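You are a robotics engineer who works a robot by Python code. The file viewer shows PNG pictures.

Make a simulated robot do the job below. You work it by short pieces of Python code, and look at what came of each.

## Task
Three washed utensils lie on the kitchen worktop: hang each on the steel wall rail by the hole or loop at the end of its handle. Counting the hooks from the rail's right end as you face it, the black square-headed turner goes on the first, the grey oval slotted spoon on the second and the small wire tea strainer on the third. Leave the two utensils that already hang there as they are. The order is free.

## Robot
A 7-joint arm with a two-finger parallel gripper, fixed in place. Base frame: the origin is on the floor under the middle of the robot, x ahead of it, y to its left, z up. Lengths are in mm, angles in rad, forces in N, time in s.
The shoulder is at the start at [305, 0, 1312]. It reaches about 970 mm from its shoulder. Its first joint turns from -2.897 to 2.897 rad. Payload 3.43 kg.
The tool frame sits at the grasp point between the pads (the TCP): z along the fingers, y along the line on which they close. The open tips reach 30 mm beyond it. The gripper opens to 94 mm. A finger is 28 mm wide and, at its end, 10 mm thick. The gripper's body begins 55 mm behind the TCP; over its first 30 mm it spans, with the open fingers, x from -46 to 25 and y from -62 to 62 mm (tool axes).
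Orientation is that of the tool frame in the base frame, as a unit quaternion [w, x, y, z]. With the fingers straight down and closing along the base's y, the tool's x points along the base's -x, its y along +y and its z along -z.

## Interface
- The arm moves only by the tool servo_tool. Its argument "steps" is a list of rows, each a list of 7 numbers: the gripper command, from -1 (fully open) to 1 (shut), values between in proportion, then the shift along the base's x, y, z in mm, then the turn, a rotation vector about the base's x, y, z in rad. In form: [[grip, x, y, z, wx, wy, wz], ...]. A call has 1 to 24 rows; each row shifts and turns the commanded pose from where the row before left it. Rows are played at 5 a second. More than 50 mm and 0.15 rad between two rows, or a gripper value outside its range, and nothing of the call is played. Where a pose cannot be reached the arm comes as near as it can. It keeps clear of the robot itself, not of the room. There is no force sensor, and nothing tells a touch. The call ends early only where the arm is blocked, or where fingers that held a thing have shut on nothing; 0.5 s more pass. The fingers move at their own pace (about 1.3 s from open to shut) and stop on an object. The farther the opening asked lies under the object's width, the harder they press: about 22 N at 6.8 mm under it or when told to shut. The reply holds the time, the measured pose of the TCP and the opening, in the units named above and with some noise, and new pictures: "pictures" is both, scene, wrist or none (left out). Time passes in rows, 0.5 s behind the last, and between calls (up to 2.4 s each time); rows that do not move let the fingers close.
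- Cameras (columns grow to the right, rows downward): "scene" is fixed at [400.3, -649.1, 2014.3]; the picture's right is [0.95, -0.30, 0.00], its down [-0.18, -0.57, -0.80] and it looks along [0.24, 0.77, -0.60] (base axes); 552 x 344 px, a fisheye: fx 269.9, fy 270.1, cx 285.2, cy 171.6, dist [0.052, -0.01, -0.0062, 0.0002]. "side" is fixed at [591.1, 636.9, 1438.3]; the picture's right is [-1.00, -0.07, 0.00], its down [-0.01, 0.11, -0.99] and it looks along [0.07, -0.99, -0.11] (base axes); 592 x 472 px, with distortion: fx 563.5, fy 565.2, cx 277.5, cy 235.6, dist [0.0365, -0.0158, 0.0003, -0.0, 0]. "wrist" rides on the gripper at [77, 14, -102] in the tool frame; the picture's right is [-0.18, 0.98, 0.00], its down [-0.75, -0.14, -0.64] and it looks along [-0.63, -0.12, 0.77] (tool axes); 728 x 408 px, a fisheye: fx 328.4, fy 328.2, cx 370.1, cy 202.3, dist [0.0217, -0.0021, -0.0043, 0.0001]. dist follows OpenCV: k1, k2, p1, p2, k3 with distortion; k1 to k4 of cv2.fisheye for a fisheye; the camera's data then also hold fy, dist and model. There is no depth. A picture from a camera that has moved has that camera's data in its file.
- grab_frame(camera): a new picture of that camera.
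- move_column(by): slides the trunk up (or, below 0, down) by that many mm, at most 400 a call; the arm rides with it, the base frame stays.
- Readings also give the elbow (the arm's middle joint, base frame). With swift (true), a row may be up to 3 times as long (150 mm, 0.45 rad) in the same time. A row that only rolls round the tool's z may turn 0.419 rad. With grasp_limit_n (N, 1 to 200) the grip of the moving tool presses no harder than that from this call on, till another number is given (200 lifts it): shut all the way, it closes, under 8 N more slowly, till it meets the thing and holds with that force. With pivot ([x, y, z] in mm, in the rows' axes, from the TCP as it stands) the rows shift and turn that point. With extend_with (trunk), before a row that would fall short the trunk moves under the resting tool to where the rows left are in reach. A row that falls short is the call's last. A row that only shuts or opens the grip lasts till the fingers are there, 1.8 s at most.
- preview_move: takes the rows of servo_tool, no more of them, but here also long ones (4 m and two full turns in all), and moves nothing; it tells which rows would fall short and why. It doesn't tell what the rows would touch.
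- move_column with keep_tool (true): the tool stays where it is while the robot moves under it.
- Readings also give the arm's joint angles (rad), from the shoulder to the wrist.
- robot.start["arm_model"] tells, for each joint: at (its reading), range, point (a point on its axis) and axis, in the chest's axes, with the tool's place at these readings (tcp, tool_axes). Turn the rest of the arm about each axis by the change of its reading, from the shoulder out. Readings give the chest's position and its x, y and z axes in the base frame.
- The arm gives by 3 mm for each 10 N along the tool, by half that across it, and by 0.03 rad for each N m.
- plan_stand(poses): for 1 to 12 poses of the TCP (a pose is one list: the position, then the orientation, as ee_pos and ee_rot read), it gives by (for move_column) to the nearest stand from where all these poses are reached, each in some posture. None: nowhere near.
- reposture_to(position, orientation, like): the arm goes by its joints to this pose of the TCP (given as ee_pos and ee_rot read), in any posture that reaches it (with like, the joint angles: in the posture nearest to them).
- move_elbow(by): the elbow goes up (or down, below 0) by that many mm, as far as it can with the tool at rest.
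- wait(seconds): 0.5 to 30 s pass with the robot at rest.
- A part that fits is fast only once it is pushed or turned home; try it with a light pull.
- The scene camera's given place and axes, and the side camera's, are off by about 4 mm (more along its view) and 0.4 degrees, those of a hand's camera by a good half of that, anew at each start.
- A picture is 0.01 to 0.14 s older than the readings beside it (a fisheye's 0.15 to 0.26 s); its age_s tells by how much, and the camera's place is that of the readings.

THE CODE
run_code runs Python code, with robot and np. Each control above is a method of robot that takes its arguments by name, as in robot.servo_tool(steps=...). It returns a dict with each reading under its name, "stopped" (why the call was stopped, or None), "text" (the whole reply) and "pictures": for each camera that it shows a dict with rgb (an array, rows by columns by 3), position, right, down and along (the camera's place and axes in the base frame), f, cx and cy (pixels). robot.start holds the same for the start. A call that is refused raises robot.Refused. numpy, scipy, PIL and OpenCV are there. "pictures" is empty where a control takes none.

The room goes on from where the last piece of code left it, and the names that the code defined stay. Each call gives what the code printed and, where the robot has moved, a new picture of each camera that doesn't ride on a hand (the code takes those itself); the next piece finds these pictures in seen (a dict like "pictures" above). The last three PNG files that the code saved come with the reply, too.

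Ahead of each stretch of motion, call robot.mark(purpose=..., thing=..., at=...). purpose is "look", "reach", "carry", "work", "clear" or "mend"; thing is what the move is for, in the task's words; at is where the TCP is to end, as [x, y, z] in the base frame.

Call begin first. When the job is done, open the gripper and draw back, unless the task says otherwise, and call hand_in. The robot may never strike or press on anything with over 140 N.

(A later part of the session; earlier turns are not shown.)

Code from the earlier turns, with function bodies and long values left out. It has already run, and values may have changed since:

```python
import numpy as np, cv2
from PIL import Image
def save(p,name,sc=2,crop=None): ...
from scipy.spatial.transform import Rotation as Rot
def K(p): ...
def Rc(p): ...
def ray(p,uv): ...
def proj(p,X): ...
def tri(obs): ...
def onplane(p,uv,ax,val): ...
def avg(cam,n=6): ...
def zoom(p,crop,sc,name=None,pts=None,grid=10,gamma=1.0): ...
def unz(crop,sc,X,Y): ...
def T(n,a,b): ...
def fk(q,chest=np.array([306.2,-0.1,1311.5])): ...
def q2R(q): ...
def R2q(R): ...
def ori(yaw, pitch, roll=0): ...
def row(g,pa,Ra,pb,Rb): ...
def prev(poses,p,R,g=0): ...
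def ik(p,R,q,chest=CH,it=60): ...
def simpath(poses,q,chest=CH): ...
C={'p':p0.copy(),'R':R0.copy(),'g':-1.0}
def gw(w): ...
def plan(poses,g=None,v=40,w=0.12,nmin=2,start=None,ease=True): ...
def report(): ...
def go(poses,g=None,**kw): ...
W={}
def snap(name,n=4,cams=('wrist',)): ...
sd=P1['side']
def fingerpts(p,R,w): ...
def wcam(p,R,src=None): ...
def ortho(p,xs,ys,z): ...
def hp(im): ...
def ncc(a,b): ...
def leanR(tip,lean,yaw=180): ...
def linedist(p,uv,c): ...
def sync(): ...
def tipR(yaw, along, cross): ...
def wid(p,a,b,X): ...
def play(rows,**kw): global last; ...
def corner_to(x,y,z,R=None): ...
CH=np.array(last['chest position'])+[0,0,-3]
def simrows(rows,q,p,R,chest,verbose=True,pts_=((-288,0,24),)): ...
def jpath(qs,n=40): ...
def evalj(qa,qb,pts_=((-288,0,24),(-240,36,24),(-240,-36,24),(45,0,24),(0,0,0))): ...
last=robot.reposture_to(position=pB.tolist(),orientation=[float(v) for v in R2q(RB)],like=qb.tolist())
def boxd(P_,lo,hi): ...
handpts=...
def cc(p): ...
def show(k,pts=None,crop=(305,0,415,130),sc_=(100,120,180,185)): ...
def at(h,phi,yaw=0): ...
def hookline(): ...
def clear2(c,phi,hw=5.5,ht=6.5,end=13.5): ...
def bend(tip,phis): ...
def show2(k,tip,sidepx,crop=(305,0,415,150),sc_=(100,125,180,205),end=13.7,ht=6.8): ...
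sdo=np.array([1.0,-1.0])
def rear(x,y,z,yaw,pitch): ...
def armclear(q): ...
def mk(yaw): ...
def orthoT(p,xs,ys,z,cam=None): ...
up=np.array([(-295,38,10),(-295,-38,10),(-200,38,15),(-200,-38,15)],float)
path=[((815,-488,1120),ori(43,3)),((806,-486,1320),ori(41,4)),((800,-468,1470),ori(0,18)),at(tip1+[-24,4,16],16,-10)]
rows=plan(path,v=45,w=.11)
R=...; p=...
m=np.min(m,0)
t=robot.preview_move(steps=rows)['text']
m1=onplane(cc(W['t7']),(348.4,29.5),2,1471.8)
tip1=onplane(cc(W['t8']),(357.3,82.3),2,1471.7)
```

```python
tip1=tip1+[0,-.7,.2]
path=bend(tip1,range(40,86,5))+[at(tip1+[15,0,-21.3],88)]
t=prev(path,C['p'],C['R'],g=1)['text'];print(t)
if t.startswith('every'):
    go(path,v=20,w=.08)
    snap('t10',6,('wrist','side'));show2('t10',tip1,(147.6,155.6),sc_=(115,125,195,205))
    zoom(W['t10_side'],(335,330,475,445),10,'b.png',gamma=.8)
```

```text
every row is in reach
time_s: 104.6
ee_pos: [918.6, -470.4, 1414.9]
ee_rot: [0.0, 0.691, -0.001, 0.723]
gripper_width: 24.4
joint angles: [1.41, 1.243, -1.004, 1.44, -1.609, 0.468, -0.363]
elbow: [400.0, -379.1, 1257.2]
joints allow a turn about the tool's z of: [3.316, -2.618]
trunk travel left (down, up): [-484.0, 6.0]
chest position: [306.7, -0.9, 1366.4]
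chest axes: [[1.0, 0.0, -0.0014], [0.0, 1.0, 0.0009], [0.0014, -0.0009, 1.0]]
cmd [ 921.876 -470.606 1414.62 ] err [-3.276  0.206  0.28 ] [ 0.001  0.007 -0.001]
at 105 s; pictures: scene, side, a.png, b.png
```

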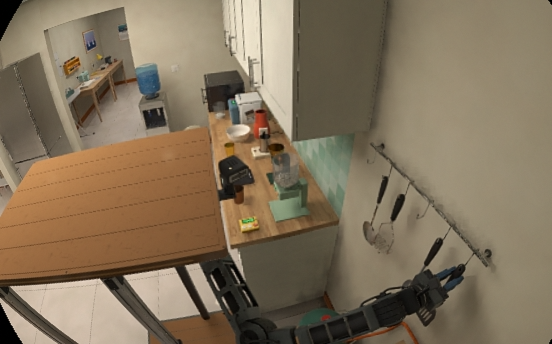

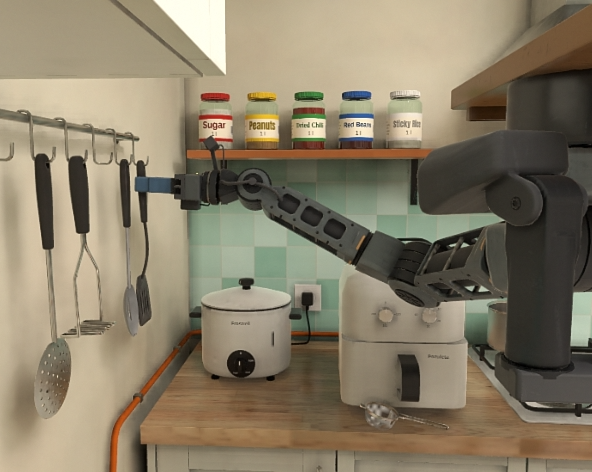

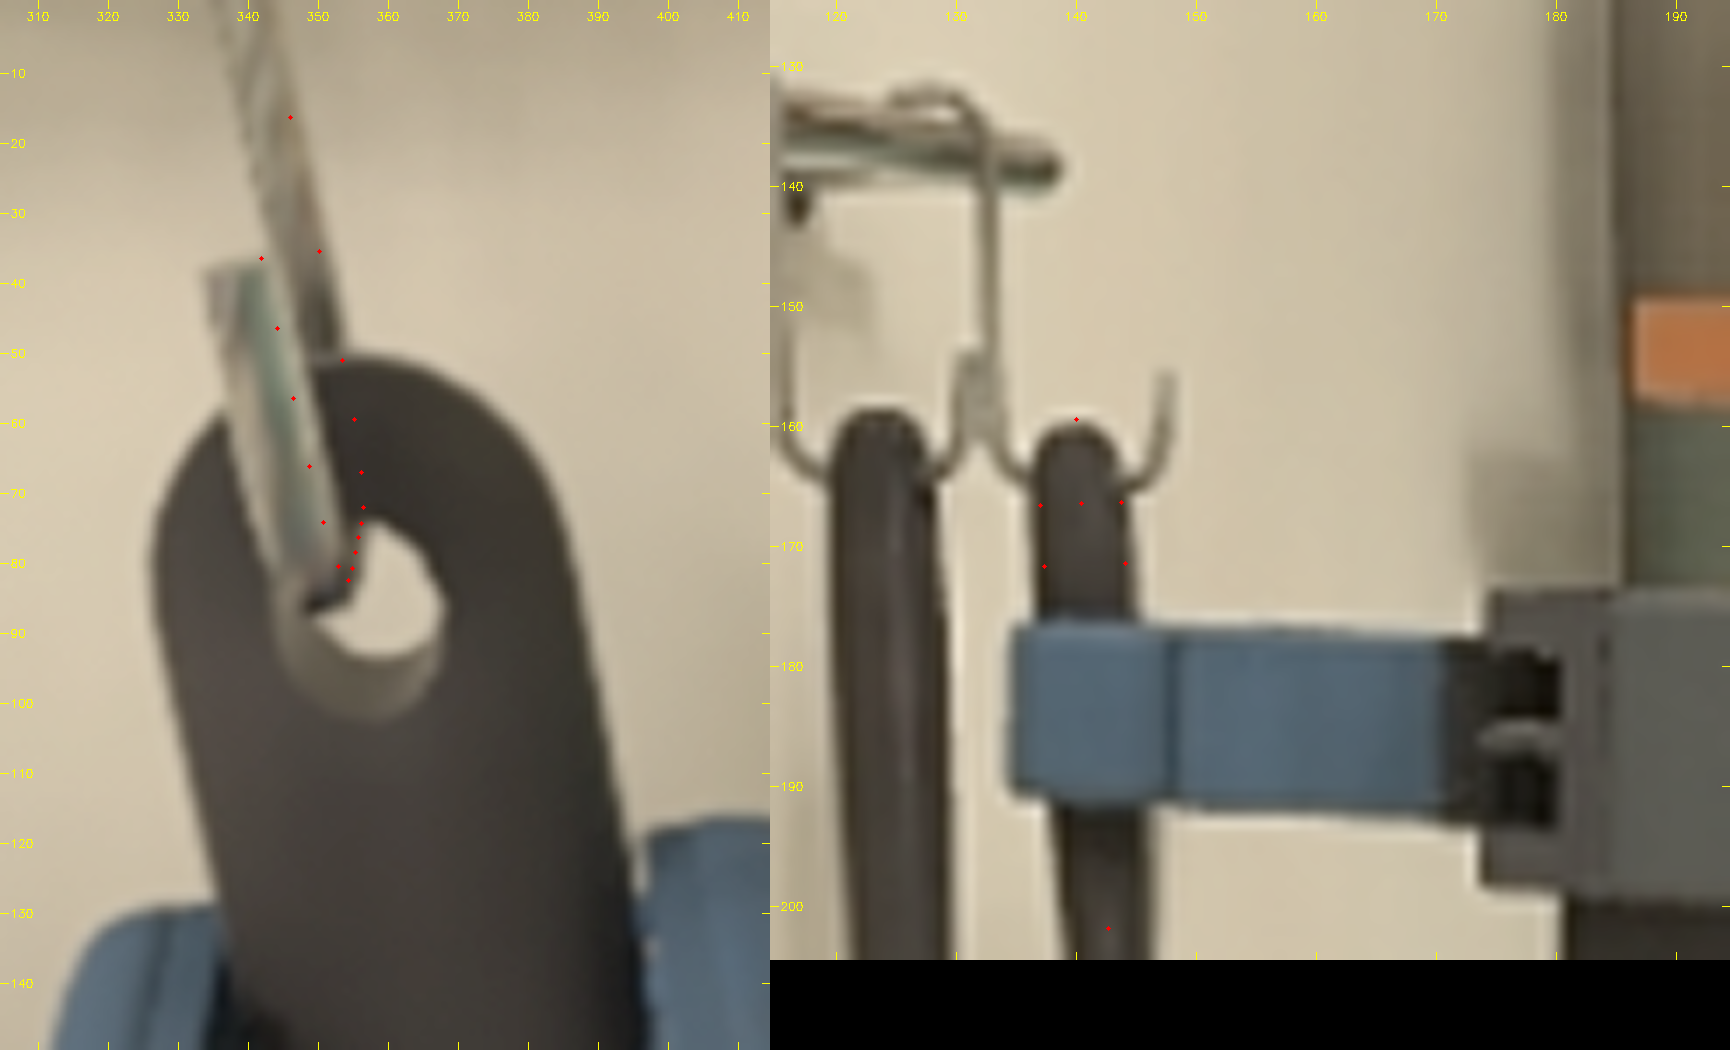

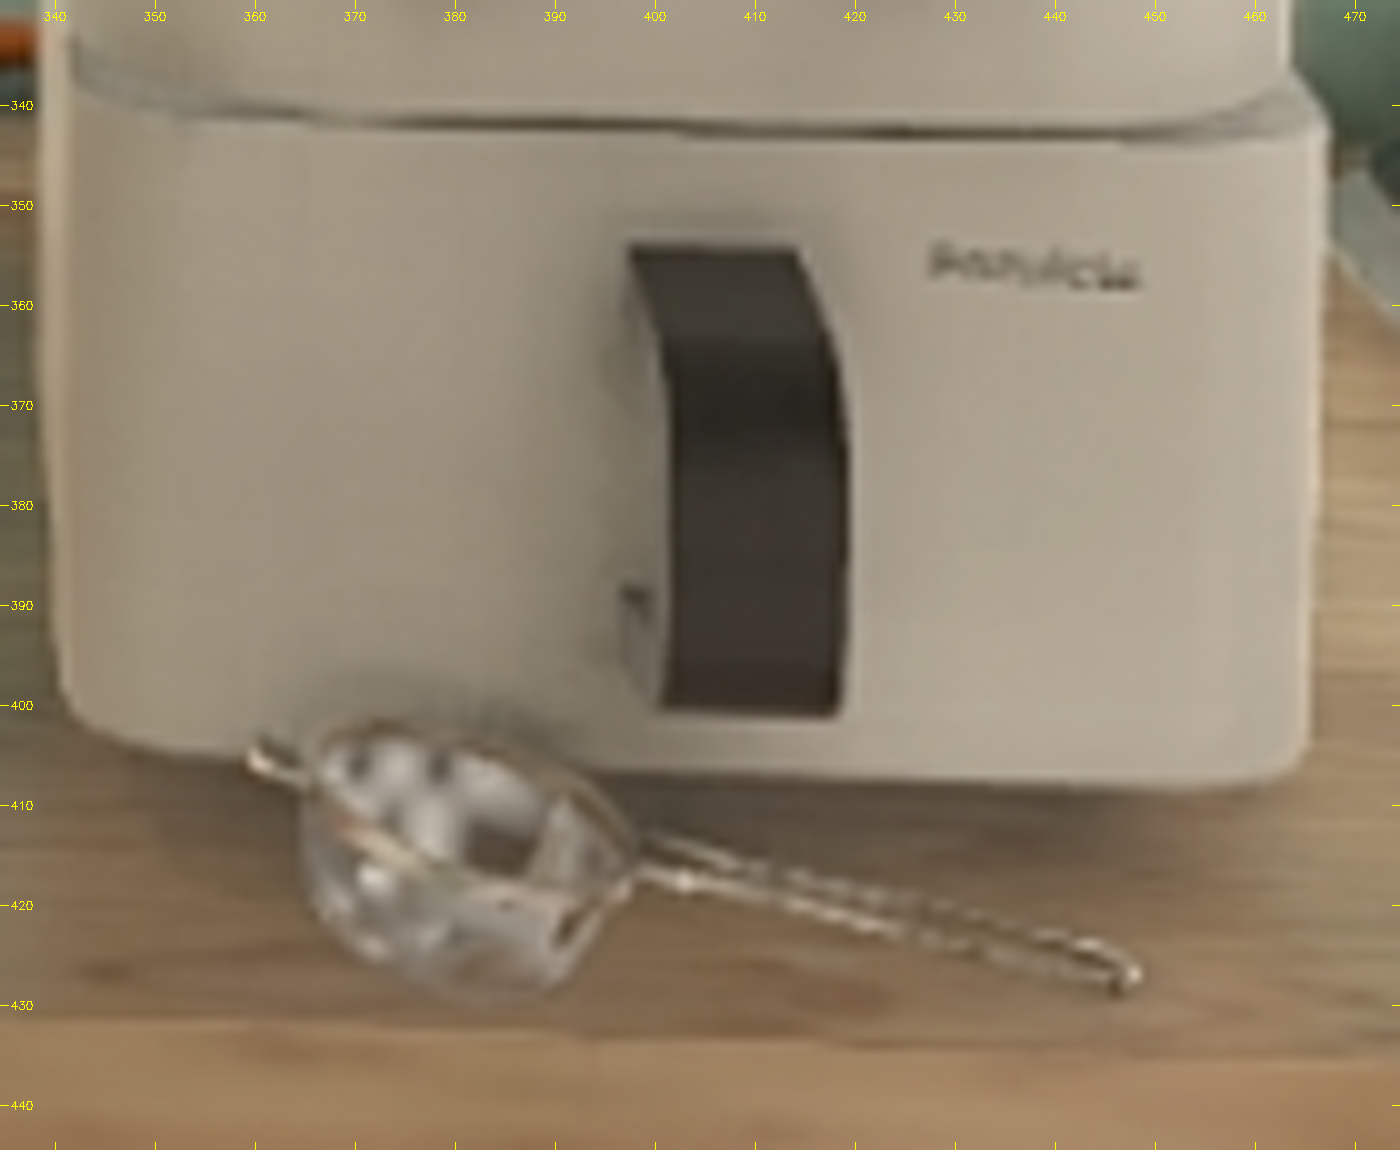

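```python
robot.mark(purpose='clear',thing='black square-headed turner',at=[840,-460,1395])
g=gw(44)
st=dict(C);st['g']=g
play([[g,0,0,0,0,0,0]]+plan([(C['p']-35*C['R'][:,2],C['R']),((840,-460,1395),ori(0,80))],start=st,v=30))
qc=np.array(last['joint angles'])
print(onplane(sd,np.array([447.8,427.3])-sdo,2,911.5),onplane(sd,np.array([(398.5,415),(360,405),(381.5,410.7)])-sdo,1,-506))
print('fh',onplane(sd,np.array([(397.3,354),(414,354.3)])-sdo,1,-548),onplane(sd,np.array([(401.5,375),(419.5,375),(400.6,400.5),(418.5,401)])-sdo,1,-495))
for mid in ([((680,-380,1250),ori(-30,25)),((520,-360,1120),ori(-100,8))],[((680,-380,1300),ori(-10,15)),((520,-380,1200),ori(-100,0))]):
    path=mid+[((350,-440,1030),ori(180,-5,14)),((346,-503,945),ori(180,-11,14))]
    q=qc
    for ps in path:
        q=simpath([ps],q,CH);print('   ',armclear(q))
    print(prev(path,C['p'],C['R'])['text'])
```

```text
time_s: 106.7
ee_pos: [837.1, -460.1, 1393.5]
ee_rot: [-0.001, 0.768, -0.002, 0.641]
gripper_width: 44.5
joint angles: [1.623, 1.286, -1.086, 1.674, -1.7, 0.677, -0.12]
elbow: [320.3, -392.2, 1273.3]
joints allow a turn about the tool's z of: [3.142, -2.793]
trunk travel left (down, up): [-484.0, 6.0]
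chest position: [306.6, -0.8, 1366.4]
chest axes: [[1.0, 0.0, -0.0013], [0.0, 1.0, 0.0009], [0.0013, -0.0009, 1.0]]
cmd [ 840. -460. 1395.] err [-2.9 -0.1 -1.5] [ 0.004  0.005 -0.002]
[ 317.339 -509.449  911.5  ] [[ 418.969 -506.     935.765]
 [ 498.523 -506.     954.606]
 [ 454.008 -506.     943.804]]
fh [[ 417.819 -548.    1051.723]
 [ 382.811 -548.    1051.975]] [[ 416.239 -495.    1025.298]
 [ 380.136 -495.    1026.353]
 [ 416.974 -495.     971.499]
 [ 380.883 -495.     971.638]]
(680, -380, 1250) [ 1.78  1.55 -1.37  2.07 -1.81  1.46  0.81] 0.0 elbow [ 259. -403. 1365.]
    {'fry_arm': np.float64(192.0), 'fry_hand': np.float64(164.0), 'cook': np.float64(302.0)}
(520, -360, 1120) [ 2.01  1.37 -1.57  2.25 -1.86  1.75  1.95] 0.0 elbow [ 170. -374. 1285.]
    {'fry_arm': np.float64(192.0), 'fry_hand': np.float64(106.0), 'cook': np.float64(363.0)}
(350, -440, 1030) [ 2.6   1.05 -1.66  2.21 -2.23  1.63  2.67] 0.0 elbow [  27. -213. 1160.]
    {'fry_arm': np.float64(157.0), 'fry_hand': np.float64(61.0), 'cook': np.float64(405.0)}
(346, -503, 945) [ 2.59  0.96 -1.69  1.9  -2.26  1.36  2.45] 0.0 elbow [  47. -206. 1130.]
    {'fry_arm': np.float64(94.0), 'fry_hand': np.float64(0.0), 'cook': np.float64(374.0)}
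would fall short: row 3, 4 (row 3: the arm would meet the robot's body; short by 137.0 mm and 0.925 rad; another posture of the arm reaches the last pose; with extend_with the robot looks for a place from which the rows are in reach)
(680, -380, 1300) [ 1.73  1.7  -1.34  1.89 -1.46  1.5   0.36] 0.0 elbow [ 277. -399. 1428.]
    {'fry_arm': np.float64(239.0), 'fry_hand': np.float64(174.0), 'cook': np.float64(291.0)}
(520, -380, 1200) [ 2.03  1.7  -1.55  2.13 -1.45  1.53  1.84] 0.0 elbow [ 161. -375. 1417.]
    {'fry_arm': np.float64(235.0), 'fry_hand': np.float64(99.0), 'cook': np.float64(335.0)}
(350, -440, 1030) [ 2.53  1.38 -1.85  2.21 -2.11  1.31  2.89] 0.0 elbow [   3. -256. 1279.]
    {'fry_arm': np.float64(157.0), 'fry_hand': np.float64(61.0), 'cook': np.float64(405.0)}
(346, -503, 945) [ 2.51  1.26 -1.92  1.9  -2.12  1.08  2.66] 0.0 elbow [  21. -255. 1228.]
    {'fry_arm': np.float64(94.0), 'fry_hand': np.float64(0.0), 'cook': np.float64(374.0)}
would fall short: row 3, 4 (row 3: the arm would meet the robot's body; short by 172.0 mm and 0.977 rad; another posture of the arm reaches the last pose; with extend_with the robot looks for a place from which the rows are in reach)
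at 107 s; pictures: scene, side
```

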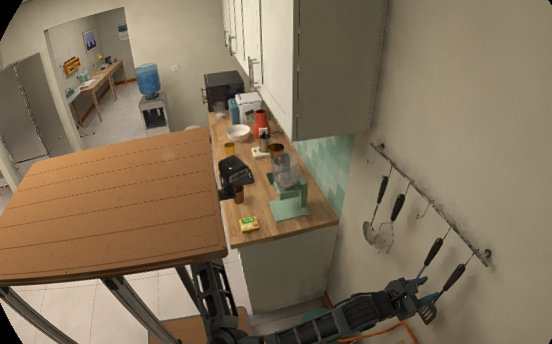

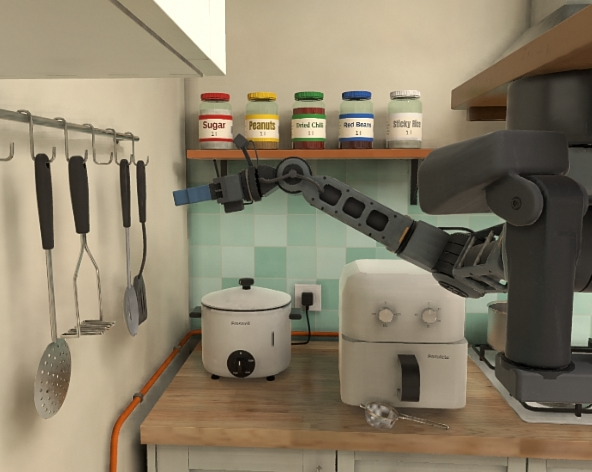

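```python
tipT=np.array([0,0,30.])
def tp(x,y,z,yaw,pitch,roll=0): R=ori(yaw,pitch,roll);return (np.array([x,y,z])-R@tipT,R)
def gridbox(lo,hi,n=5): return np.stack(np.meshgrid(*[np.linspace(a,b,n) for a,b in zip(lo,hi)]),-1).reshape(-1,3)
hand2=np.vstack([gridbox((-26,-51,-115),(26,51,-55)),gridbox((-47,-25,-115),(-26,25,-65)),gridbox((66,2,-135),(105,26,-95)),gridbox((-38,-38,-200),(38,38,-115)),gridbox((-15,-18,-55),(15,18,30))])
def fryc(p,R):
    Hp=p+hand2@R.T
    return [boxd(Hp,*b).min().round() for b in (((265,-900,933),(531,-548,1240)),((380,-548,970),(418,-493,1052)),((420,-548,1120),(452,-522,1155)))]
path=[((720,-400,1260),ori(-30,30)),((620,-400,1140),ori(-100,12)),tp(475,-480,990,-160,24,10),tp(455,-506,924,-165,22,13),tp(600,-512,924,-170,15,8),tp(760,-516,924,-175,8,0),tp(660,-515,970,180,-2),tp(655,-515,913,180,-5),((640,-430,1080),ori(200,0)),((690,-330,1300),ori(280,20)),((840,-271,1480),ori(0,40)),((890,-271,1480),ori(0,40)),((920,-271,1415),ori(0,95))]
q=qc
for ps in path:
    q=simpath([ps],q,CH);print('   ',armclear(q)['fry_arm'],fryc(np.array(ps[0]),ps[1]))
print(prev(path,C['p'],C['R'])['text'])
```

```text
(720, -400, 1260) [ 1.71  1.53 -1.35  1.98 -1.89  1.42  0.78] 0.0 elbow [ 285. -405. 1358.]
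    186.0 [np.float64(184.0), np.float64(345.0), np.float64(264.0)]
(620, -400, 1140) [ 1.75  1.38 -1.49  1.98 -1.91  1.8   1.93] 0.0 elbow [ 273. -397. 1292.]
    160.0 [np.float64(87.0), np.float64(205.0), np.float64(168.0)]
[ 484.839 -471.355 1016.99 ] [ 1.97  1.18 -1.69  1.9  -2.3   1.91  2.72] 0.0 elbow [ 197. -358. 1209.]
    137.0 [np.float64(39.0), np.float64(44.0), np.float64(54.0)]
[ 464.236 -497.047  951.103] [ 2.02  1.11 -1.76  1.78 -2.42  1.76  2.73] 0.0 elbow [ 184. -339. 1180.]
    112.0 [np.float64(15.0), np.float64(19.0), np.float64(44.0)]
[ 606.946 -506.68   952.696] [ 1.65  1.09 -1.54  1.43 -2.28  1.72  2.76] 0.0 elbow [ 314. -360. 1180.]
    112.0 [np.float64(46.0), np.float64(108.0), np.float64(89.0)]
[ 764.159 -515.636  953.708] [ 1.16  1.18 -1.32  0.73 -2.09  1.56  2.61] 0.0 elbow [ 491. -329. 1220.]
    166.0 [np.float64(145.0), np.float64(254.0), np.float64(227.0)]
[ 658.953 -515.     999.982] [ 1.61  1.07 -1.32  1.36 -2.1   1.66  2.79] 0.0 elbow [ 328. -361. 1183.]
    82.0 [np.float64(39.0), np.float64(138.0), np.float64(98.0)]
[ 652.385 -515.     942.886] [ 1.64  0.99 -1.35  1.32 -2.15  1.54  2.74] 0.0 elbow [ 318. -345. 1154.]
    78.0 [np.float64(35.0), np.float64(119.0), np.float64(99.0)]
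(640, -430, 1080) [ 1.7   1.13 -1.34  1.74 -1.99  1.85  2.72] 0.0 elbow [ 296. -370. 1201.]
    137.0 [np.float64(85.0), np.float64(176.0), np.float64(108.0)]
(690, -330, 1300) [ 1.51  1.57 -1.23  2.02 -1.77  1.98  1.8 ] 0.0 elbow [ 366. -400. 1379.]
    203.0 [np.float64(243.0), np.float64(369.0), np.float64(304.0)]
(840, -271, 1480) [ 1.31  1.66 -0.94  1.72 -1.67  1.54  0.41] 0.0 elbow [ 437. -378. 1427.]
    253.0 [np.float64(429.0), np.float64(598.0), np.float64(516.0)]
(890, -271, 1480) [ 1.21  1.69 -0.98  1.57 -1.71  1.51  0.36] 0.0 elbow [ 475. -361. 1435.]
    270.0 [np.float64(458.0), np.float64(628.0), np.float64(547.0)]
(920, -271, 1415) [ 1.3   1.05 -0.99  1.95 -2.55  0.67  0.46] 0.0 elbow [ 433. -339. 1186.]
    209.0 [np.float64(330.0), np.float64(471.0), np.float64(402.0)]
every row is in reach
at 107 s; pictures: scene, side
```

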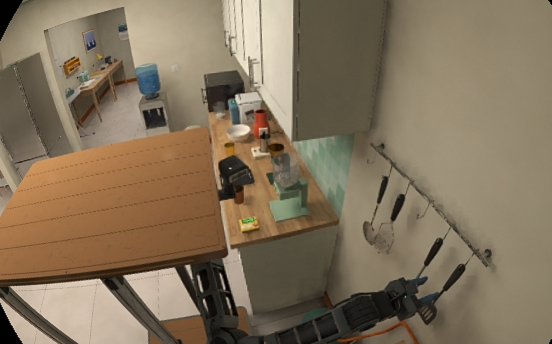

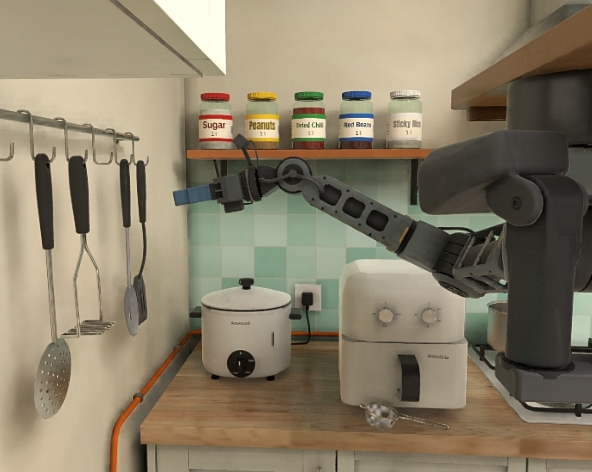

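```python
robot.mark(purpose='reach',thing='small wire tea strainer',at=[464,-497,951])
rows=plan(path[:3],g=gw(1),v=48,w=.145);print(len(rows))
t=robot.preview_move(steps=rows[:24])['text'];print(t)
if t.startswith('every'):
    play(rows)
    snap('w1',6,('wrist','side'));w1=W['w1']
    zoom(w1,(0,0,728,408),2,'a.png',grid=40,gamma=.8,pts=proj(w1,[[454,-506,944],[419,-506,936],[317,-509,912]]))
    zoom(W['w1_side'],(320,330,470,445),9,'b.png',gamma=.8)
```

```text
25
every row is in reach
time_s: 113.6
ee_pos: [482.6, -469.4, 1018.5]
ee_rot: [-0.188, -0.151, 0.963, -0.12]
gripper_width: 0.0
joint angles: [1.95, 1.344, -1.817, 1.908, -2.164, 1.761, 2.836]
elbow: [196.2, -377.1, 1271.1]
joints allow a turn about the tool's z of: [0.349, -6.109]
trunk travel left (down, up): [-484.0, 6.0]
chest position: [306.5, -2.3, 1368.4]
chest axes: [[1.0, 0.0, -0.0011], [0.0, 1.0, 0.0009], [0.0011, -0.0009, 1.0]]
cmd [ 484.839 -471.355 1016.99 ] err [-2.239  1.955  1.51 ] [ 0.    -0.002 -0.   ]
at 114 s; pictures: scene, side, a.png, b.png
```

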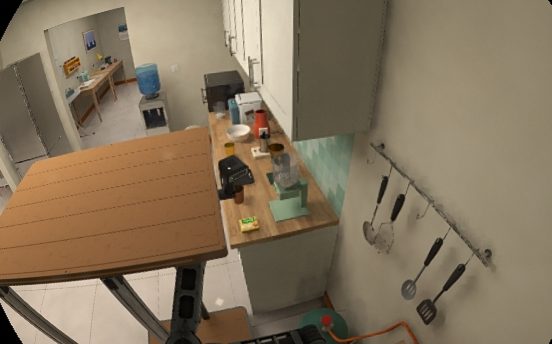

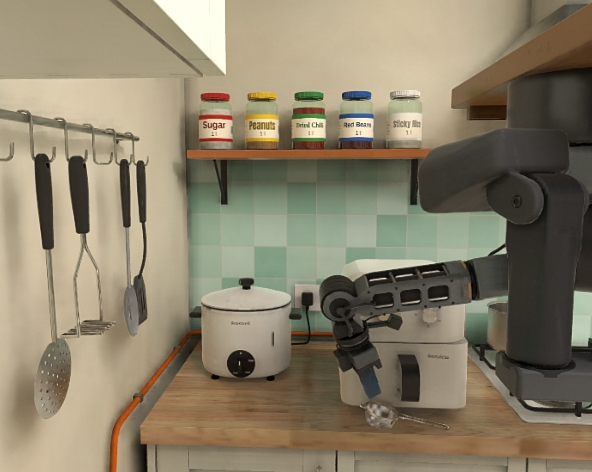

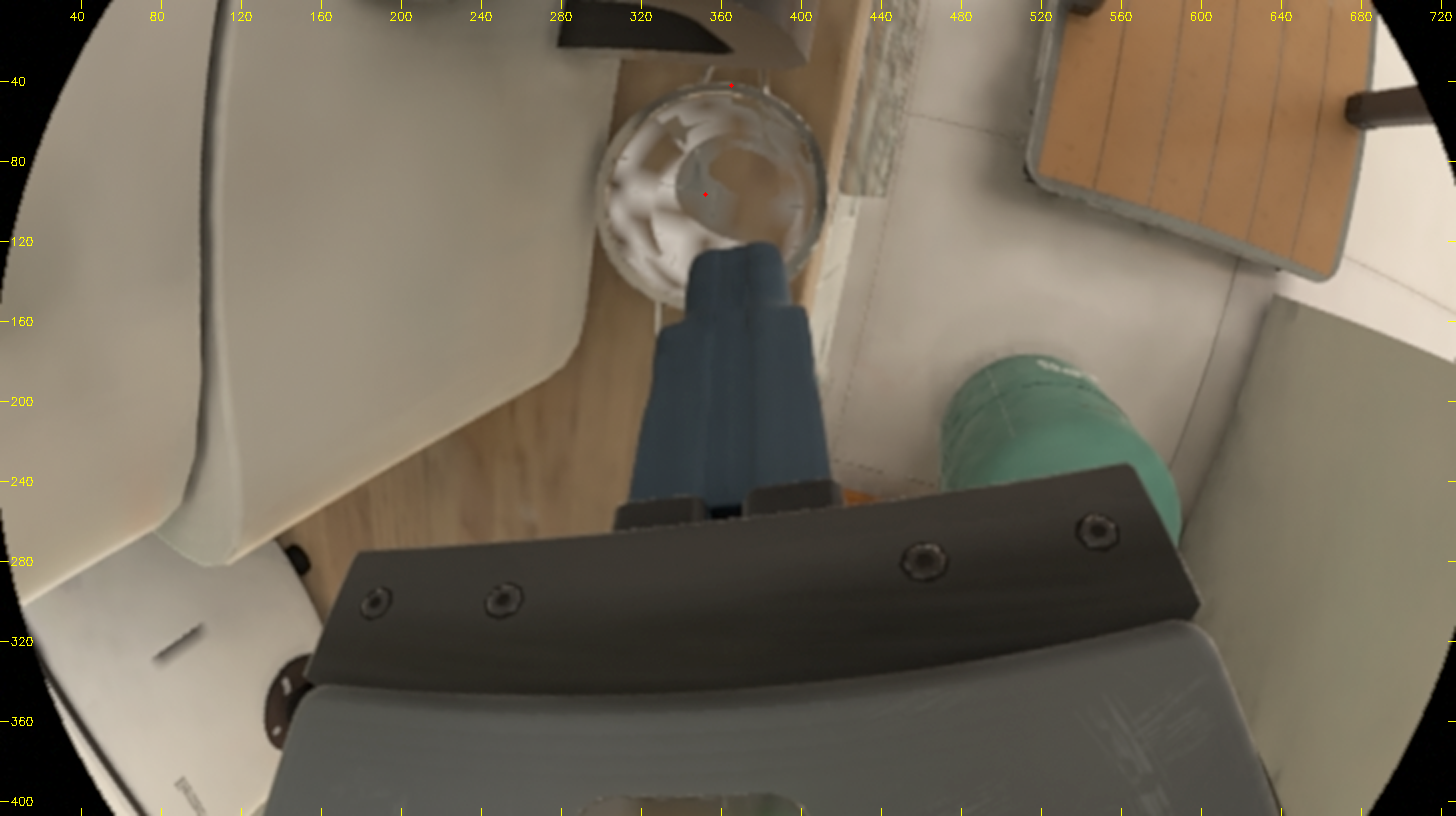

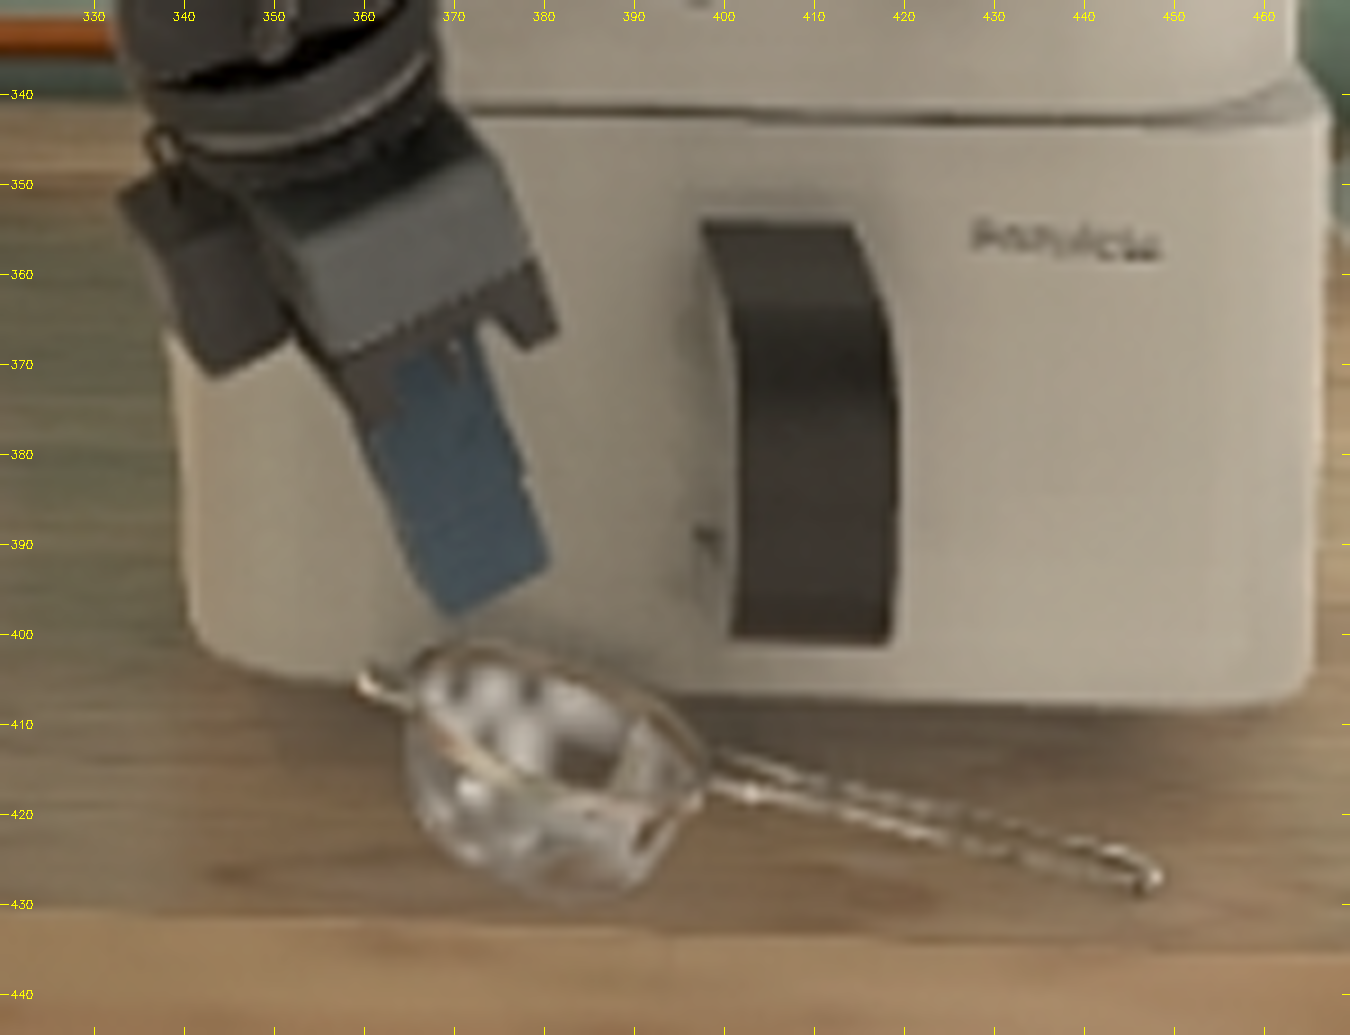

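```python
print(tri([(cc(w1),(355,99)),(sd,np.array([381.5,410.7])-sdo)]),tri([(w1,(403,32)),(sd,np.array([400.6,400.5])-sdo)]))
pin=[tp(461,-500,958,-163,23,13),tp(457,-506,926,-165,22,14)]
pdr=[tp(520,-509,925,-166,18,12)]
print([fryc(*ps) for ps in pin+pdr]);t=prev(pin+pdr,C['p'],C['R'])['text'];print(t)
if t.startswith('every'):
    go(pin,v=18)
    snap('w2',3,('wrist','side'))
    if abs(last['ee_pos'][2]-C['p'][2])<3.5 and not last['stopped']:
        robot.mark(purpose='work',thing='small wire tea strainer',at=[750,-520,953])
        go(pdr,v=12)
    snap('w3',3,('wrist','side'))
    Image.fromarray(np.hstack([zoom(W[k],(250,0,470,280),3,gamma=.8,grid=20) for k in ('w2','w3')])).save('a.png')
    Image.fromarray(np.vstack([zoom(W[k+'_side'],(300,370,470,445),8,gamma=.8) for k in ('w2','w3')])).save('b.png')
```

```text
(array([ 455.116, -505.532,  944.183]), [[0.6, -1.6], [-0.5, -0.1]]) (array([ 418.331, -475.875,  979.573]), [[-0.8, 3.2], [0.8, -0.1]])
[[np.float64(22.0), np.float64(27.0), np.float64(41.0)], [np.float64(17.0), np.float64(22.0), np.float64(46.0)], [np.float64(9.0), np.float64(39.0), np.float64(44.0)]]
every row is in reach
time_s: 115.1
ee_pos: [464.2, -496.7, 953.4]
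ee_rot: [-0.171, -0.104, 0.969, -0.145]
gripper_width: 0.0
joint angles: [1.986, 1.262, -1.895, 1.798, -2.304, 1.63, 2.866]
elbow: [183.1, -362.4, 1235.3]
joints allow a turn about the tool's z of: [0.524, -6.109]
trunk travel left (down, up): [-484.0, 6.0]
chest position: [306.5, -2.3, 1368.4]
chest axes: [[1.0, 0.0, -0.0011], [0.0, 1.0, 0.0009], [0.0011, -0.0009, 1.0]]
cmd [ 466.114 -496.591  952.989] err [-1.914 -0.109  0.411] [-0.003 -0.003  0.001]
time_s: 116.9
ee_pos: [525.3, -500.5, 953.8]
ee_rot: [-0.14, -0.104, 0.977, -0.121]
gripper_width: 0.0
joint angles: [1.866, 1.232, -1.81, 1.682, -2.238, 1.611, 2.847]
elbow: [231.4, -371.0, 1228.6]
joints allow a turn about the tool's z of: [0.698, -6.109]
trunk travel left (down, up): [-484.0, 6.0]
chest position: [306.5, -2.3, 1368.3]
chest axes: [[1.0, 0.0, -0.0011], [0.0, 1.0, 0.0009], [0.0011, -0.0009, 1.0]]
cmd [ 527.56  -501.001  952.908] err [-2.26   0.501  0.892] [ 0.001 -0.003  0.001]
at 117 s; pictures: scene, side, a.png, b.png
```

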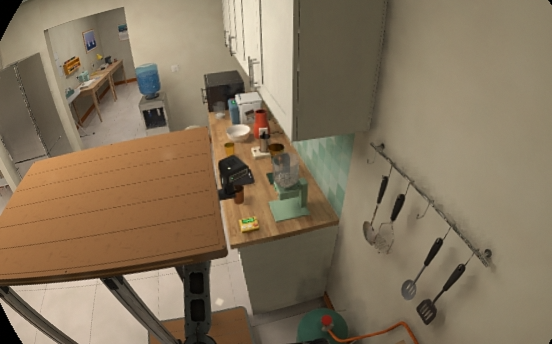

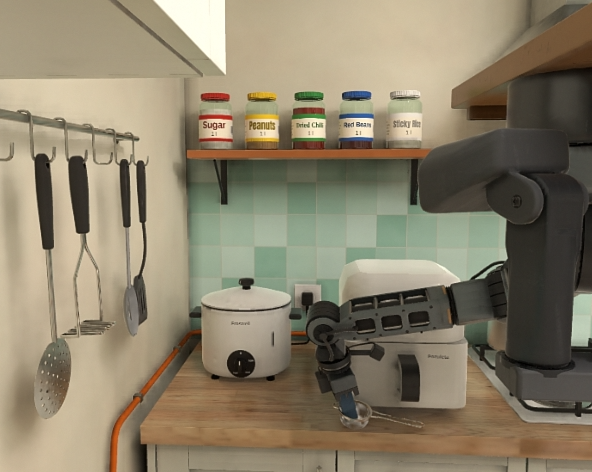

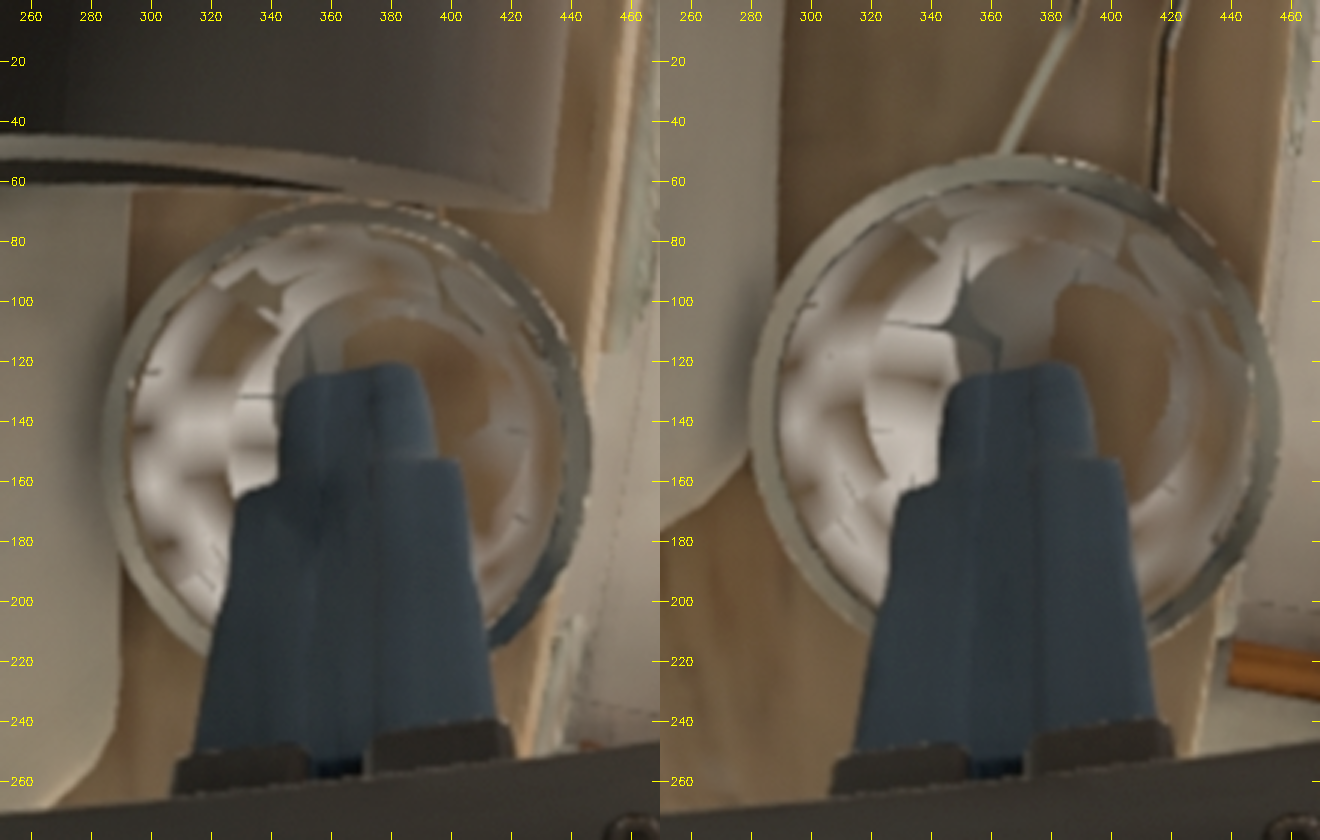

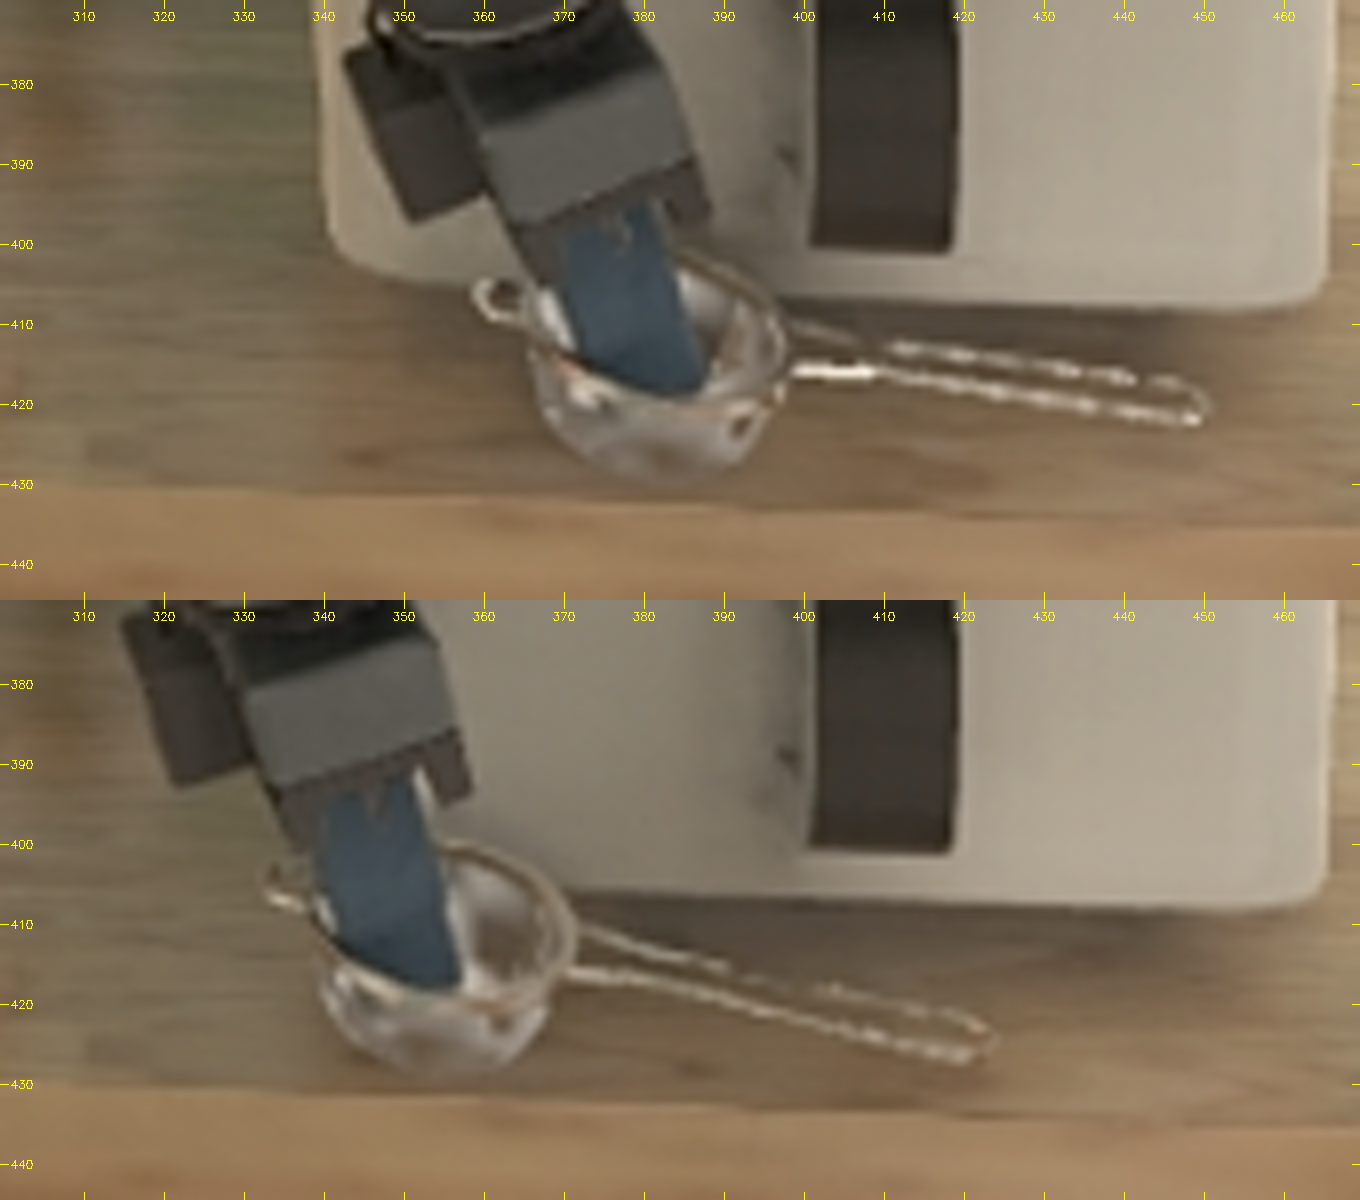

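```python
pdr=[tp(580,-512,927,-168,15,9),tp(660,-526,927,-171,12,4),tp(750,-526,927,-174,10,0)]
pup=[tp(746,-526,972,-175,8,0),tp(700,-525,985,-178,2,0),tp(655,-523,962,180,-4,0)]
print([fryc(*ps) for ps in pdr+pup]);t=prev(pdr+pup,C['p'],C['R'])['text'];print(t)
if t.startswith('every'):
    go(pdr,v=20)
    robot.mark(purpose='reach',thing='small wire tea strainer',at=[650,-523,944])
    r1=plan(pup,v=18);n=len(r1)
    for i,r_ in enumerate(r1): r_[0]=float(np.interp(i,[3,n-2],[gw(1),gw(36)]))
    play(r1)
    snap('w4',2,('wrist','side'));snap('w4',6,('wrist','side'))
    zoom(W['w4'],(250,0,480,280),4,'a.png',gamma=.8,grid=10)
    zoom(W['w4_side'],(210,370,340,445),11,'b.png',gamma=.8)
```

```text
[[np.float64(42.0), np.float64(87.0), np.float64(70.0)], [np.float64(56.0), np.float64(161.0), np.float64(136.0)], [np.float64(138.0), np.float64(249.0), np.float64(220.0)], [np.float64(130.0), np.float64(246.0), np.float64(206.0)], [np.float64(72.0), np.float64(191.0), np.float64(147.0)], [np.float64(28.0), np.float64(127.0), np.float64(87.0)]]
every row is in reach
time_s: 119.8
ee_pos: [752.9, -524.8, 957.1]
ee_rot: [-0.085, -0.052, 0.995, -0.005]
gripper_width: 0.0
joint angles: [1.178, 1.243, -1.501, 0.726, -1.932, 1.517, 2.611]
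elbow: [487.6, -337.3, 1241.4]
joints allow a turn about the tool's z of: [0.349, -5.585]
trunk travel left (down, up): [-484.0, 6.0]
chest position: [307.0, -2.4, 1368.2]
chest axes: [[1.0, -0.0001, -0.0015], [0.0001, 1.0, 0.0009], [0.0015, -0.0009, 1.0]]
cmd [ 755.181 -525.455  956.544] err [-2.281  0.655  0.556] [-0.001 -0.004 -0.   ]
time_s: 122.4
ee_pos: [651.6, -522.7, 993.1]
ee_rot: [0.038, 0.001, 0.999, 0.0]
gripper_width: 35.7
joint angles: [1.672, 1.171, -1.489, 1.368, -1.955, 1.494, 2.822]
elbow: [307.7, -372.7, 1218.0]
joints allow a turn about the tool's z of: [0.175, -5.76]
trunk travel left (down, up): [-484.0, 6.0]
chest position: [306.7, -2.4, 1368.3]
chest axes: [[1.0, 0.0, -0.0012], [0.0, 1.0, 0.001], [0.0012, -0.001, 1.0]]
cmd [ 652.907 -523.     991.927] err [-1.307  0.3    1.173] [ 0.    -0.006 -0.002]
at 122 s; pictures: scene, side, a.png, b.png
```

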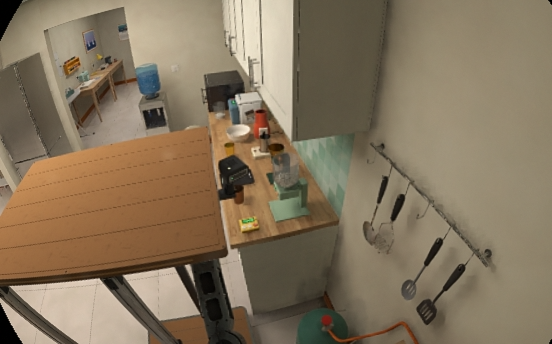

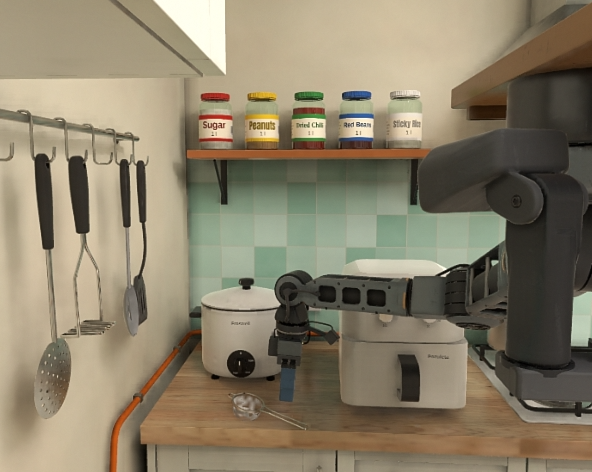

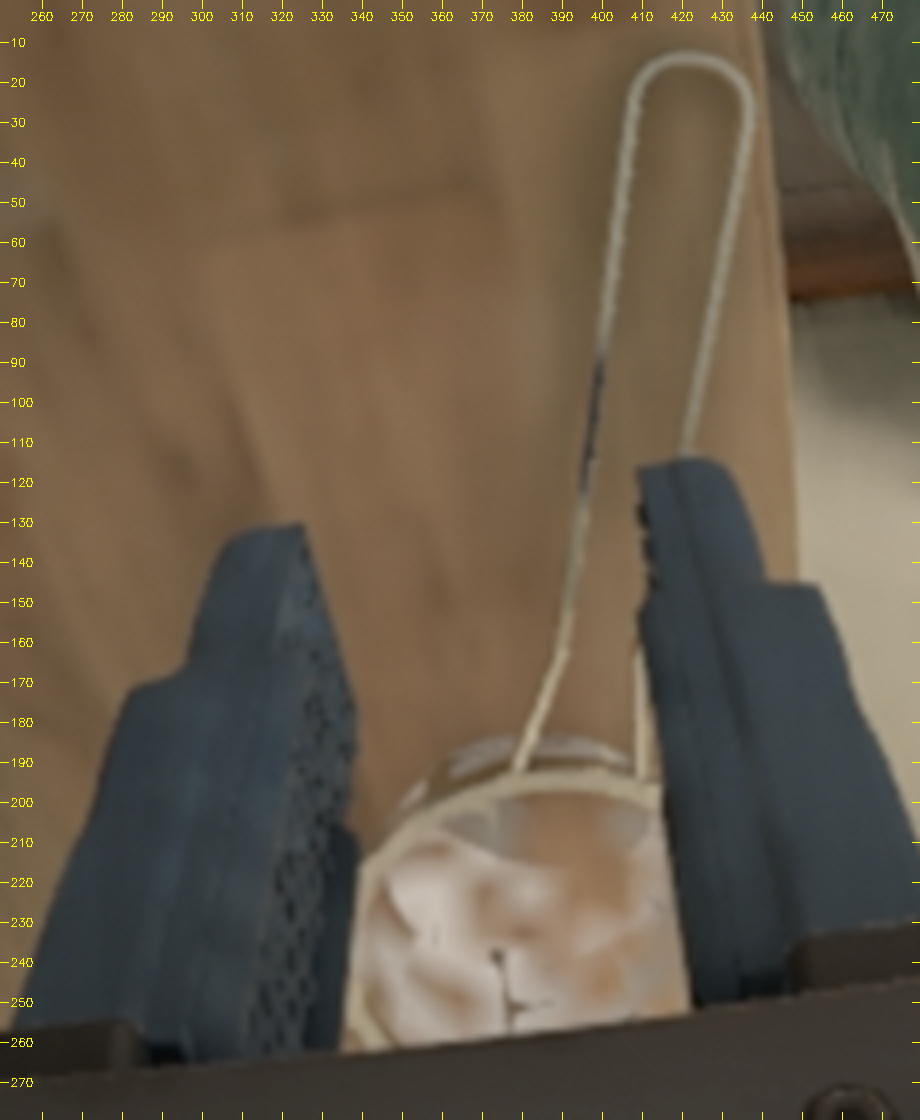

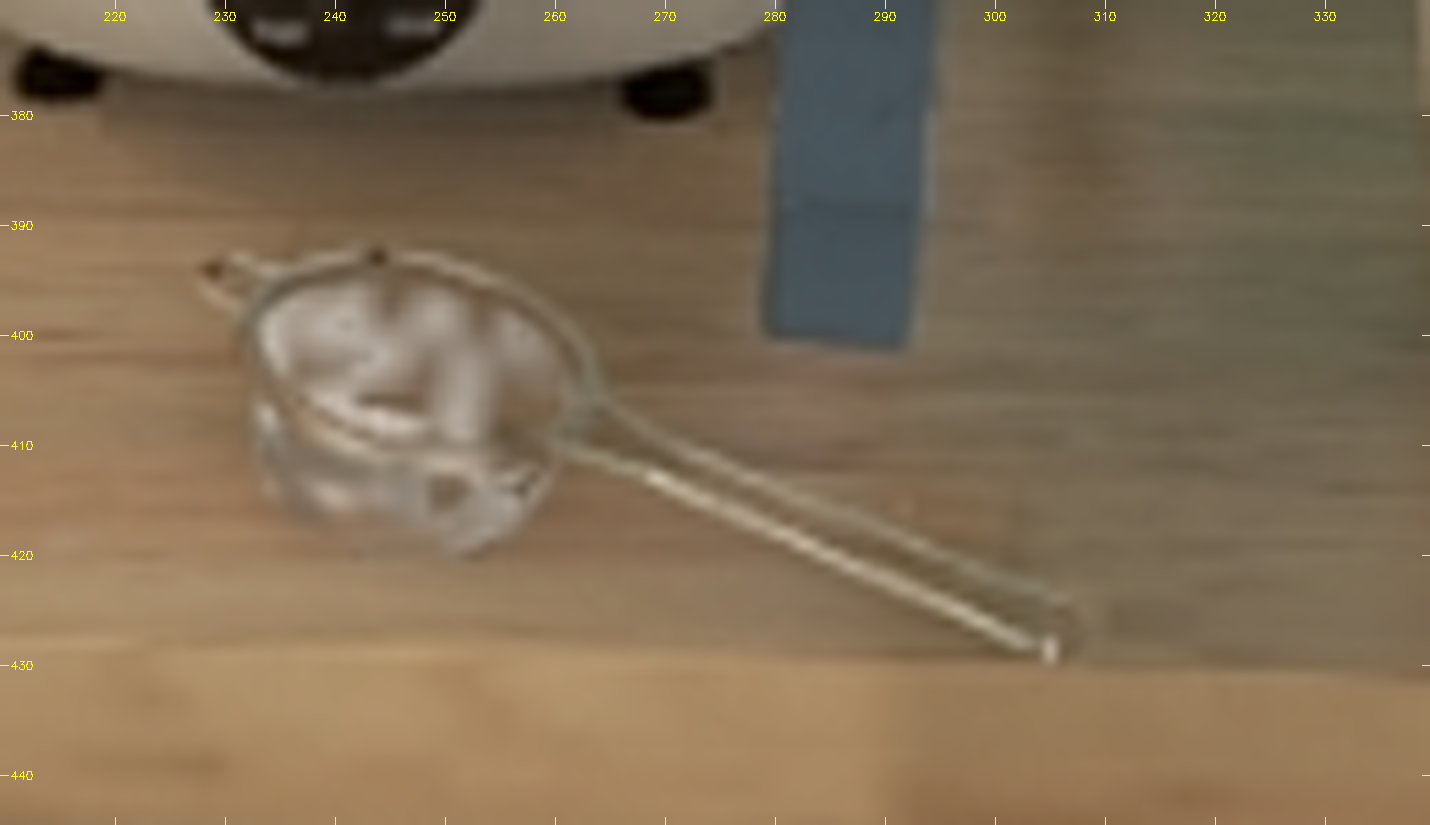

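```python
w4=W['w4'];cw=cc(w4)
E,er=tri([(cw,(423,14.3)),(sd,np.array([307.7,427.5])-sdo)]);print('end',E,er,onplane(cw,(423,14.3),2,911.2))
Kf,er=tri([(cw,(390,163)),(sd,np.array([270,410])-sdo)]);print('kink far',Kf,er)
Kn,er=tri([(cw,(409.7,167)),(sd,np.array([268.5,412.8])-sdo)]);print('kink near',Kn,er)
E=onplane(cw,(423,14.3),2,911.2);Kc=(Kf+Kn)/2;u=(E-Kc)/np.linalg.norm(E-Kc);print(u,np.degrees(np.arctan2(u[1],u[0])),np.degrees(np.arcsin(u[2])),np.linalg.norm(E-Kc))
print(onplane(cw,[(407.6,27),(436.6,29)],2,913),onplane(cw,[(400,88),(425.5,90)],2,921))
G=E-u*45;print(G)
for yw in (160,165,168,172,176):
    for pt in (-10,-4):
        ps=[tp(G[0],G[1],940,yw,pt),tp(G[0],G[1],913,yw,pt)];print(yw,pt,fryc(*ps[1]),prev(ps,C['p'],C['R'])['text'][:110])
```

```text
end [ 607.79  -486.729  911.512] [[-0.1, -1.5], [-0.4, -0.1]] [ 608.704 -486.735  911.2  ]
kink far [ 687.683 -517.884  932.477] [[-0.0, 0.7], [0.2, 0.1]]
kink near [ 691.059 -506.338  932.377] [[0.1, -1.8], [-0.4, -0.4]]
[-0.925  0.291 -0.243] 162.53768096326522 -14.09079995752402 87.18772478436826
[[ 614.133 -495.889  913.   ]
 [ 617.339 -480.723  913.   ]] [[ 645.602 -505.218  921.   ]
 [ 649.085 -491.41   921.   ]]
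[ 650.338 -499.832  922.156]
160 -10 [np.float64(51.0), np.float64(116.0), np.float64(113.0)] every row is in reach
160 -4 [np.float64(64.0), np.float64(129.0), np.float64(121.0)] every row is in reach
165 -10 [np.float64(47.0), np.float64(109.0), np.float64(111.0)] every row is in reach
165 -4 [np.float64(63.0), np.float64(124.0), np.float64(114.0)] every row is in reach
168 -10 [np.float64(45.0), np.float64(106.0), np.float64(107.0)] every row is in reach
168 -4 [np.float64(63.0), np.float64(122.0), np.float64(110.0)] every row is in reach
172 -10 [np.float64(43.0), np.float64(103.0), np.float64(102.0)] every row is in reach
172 -4 [np.float64(63.0), np.float64(119.0), np.float64(105.0)] every row is in reach
176 -10 [np.float64(43.0), np.float64(101.0), np.float64(97.0)] every row is in reach
176 -4 [np.float64(58.0), np.float64(118.0), np.float64(102.0)] every row is in reach
at 122 s; pictures: scene, side
```

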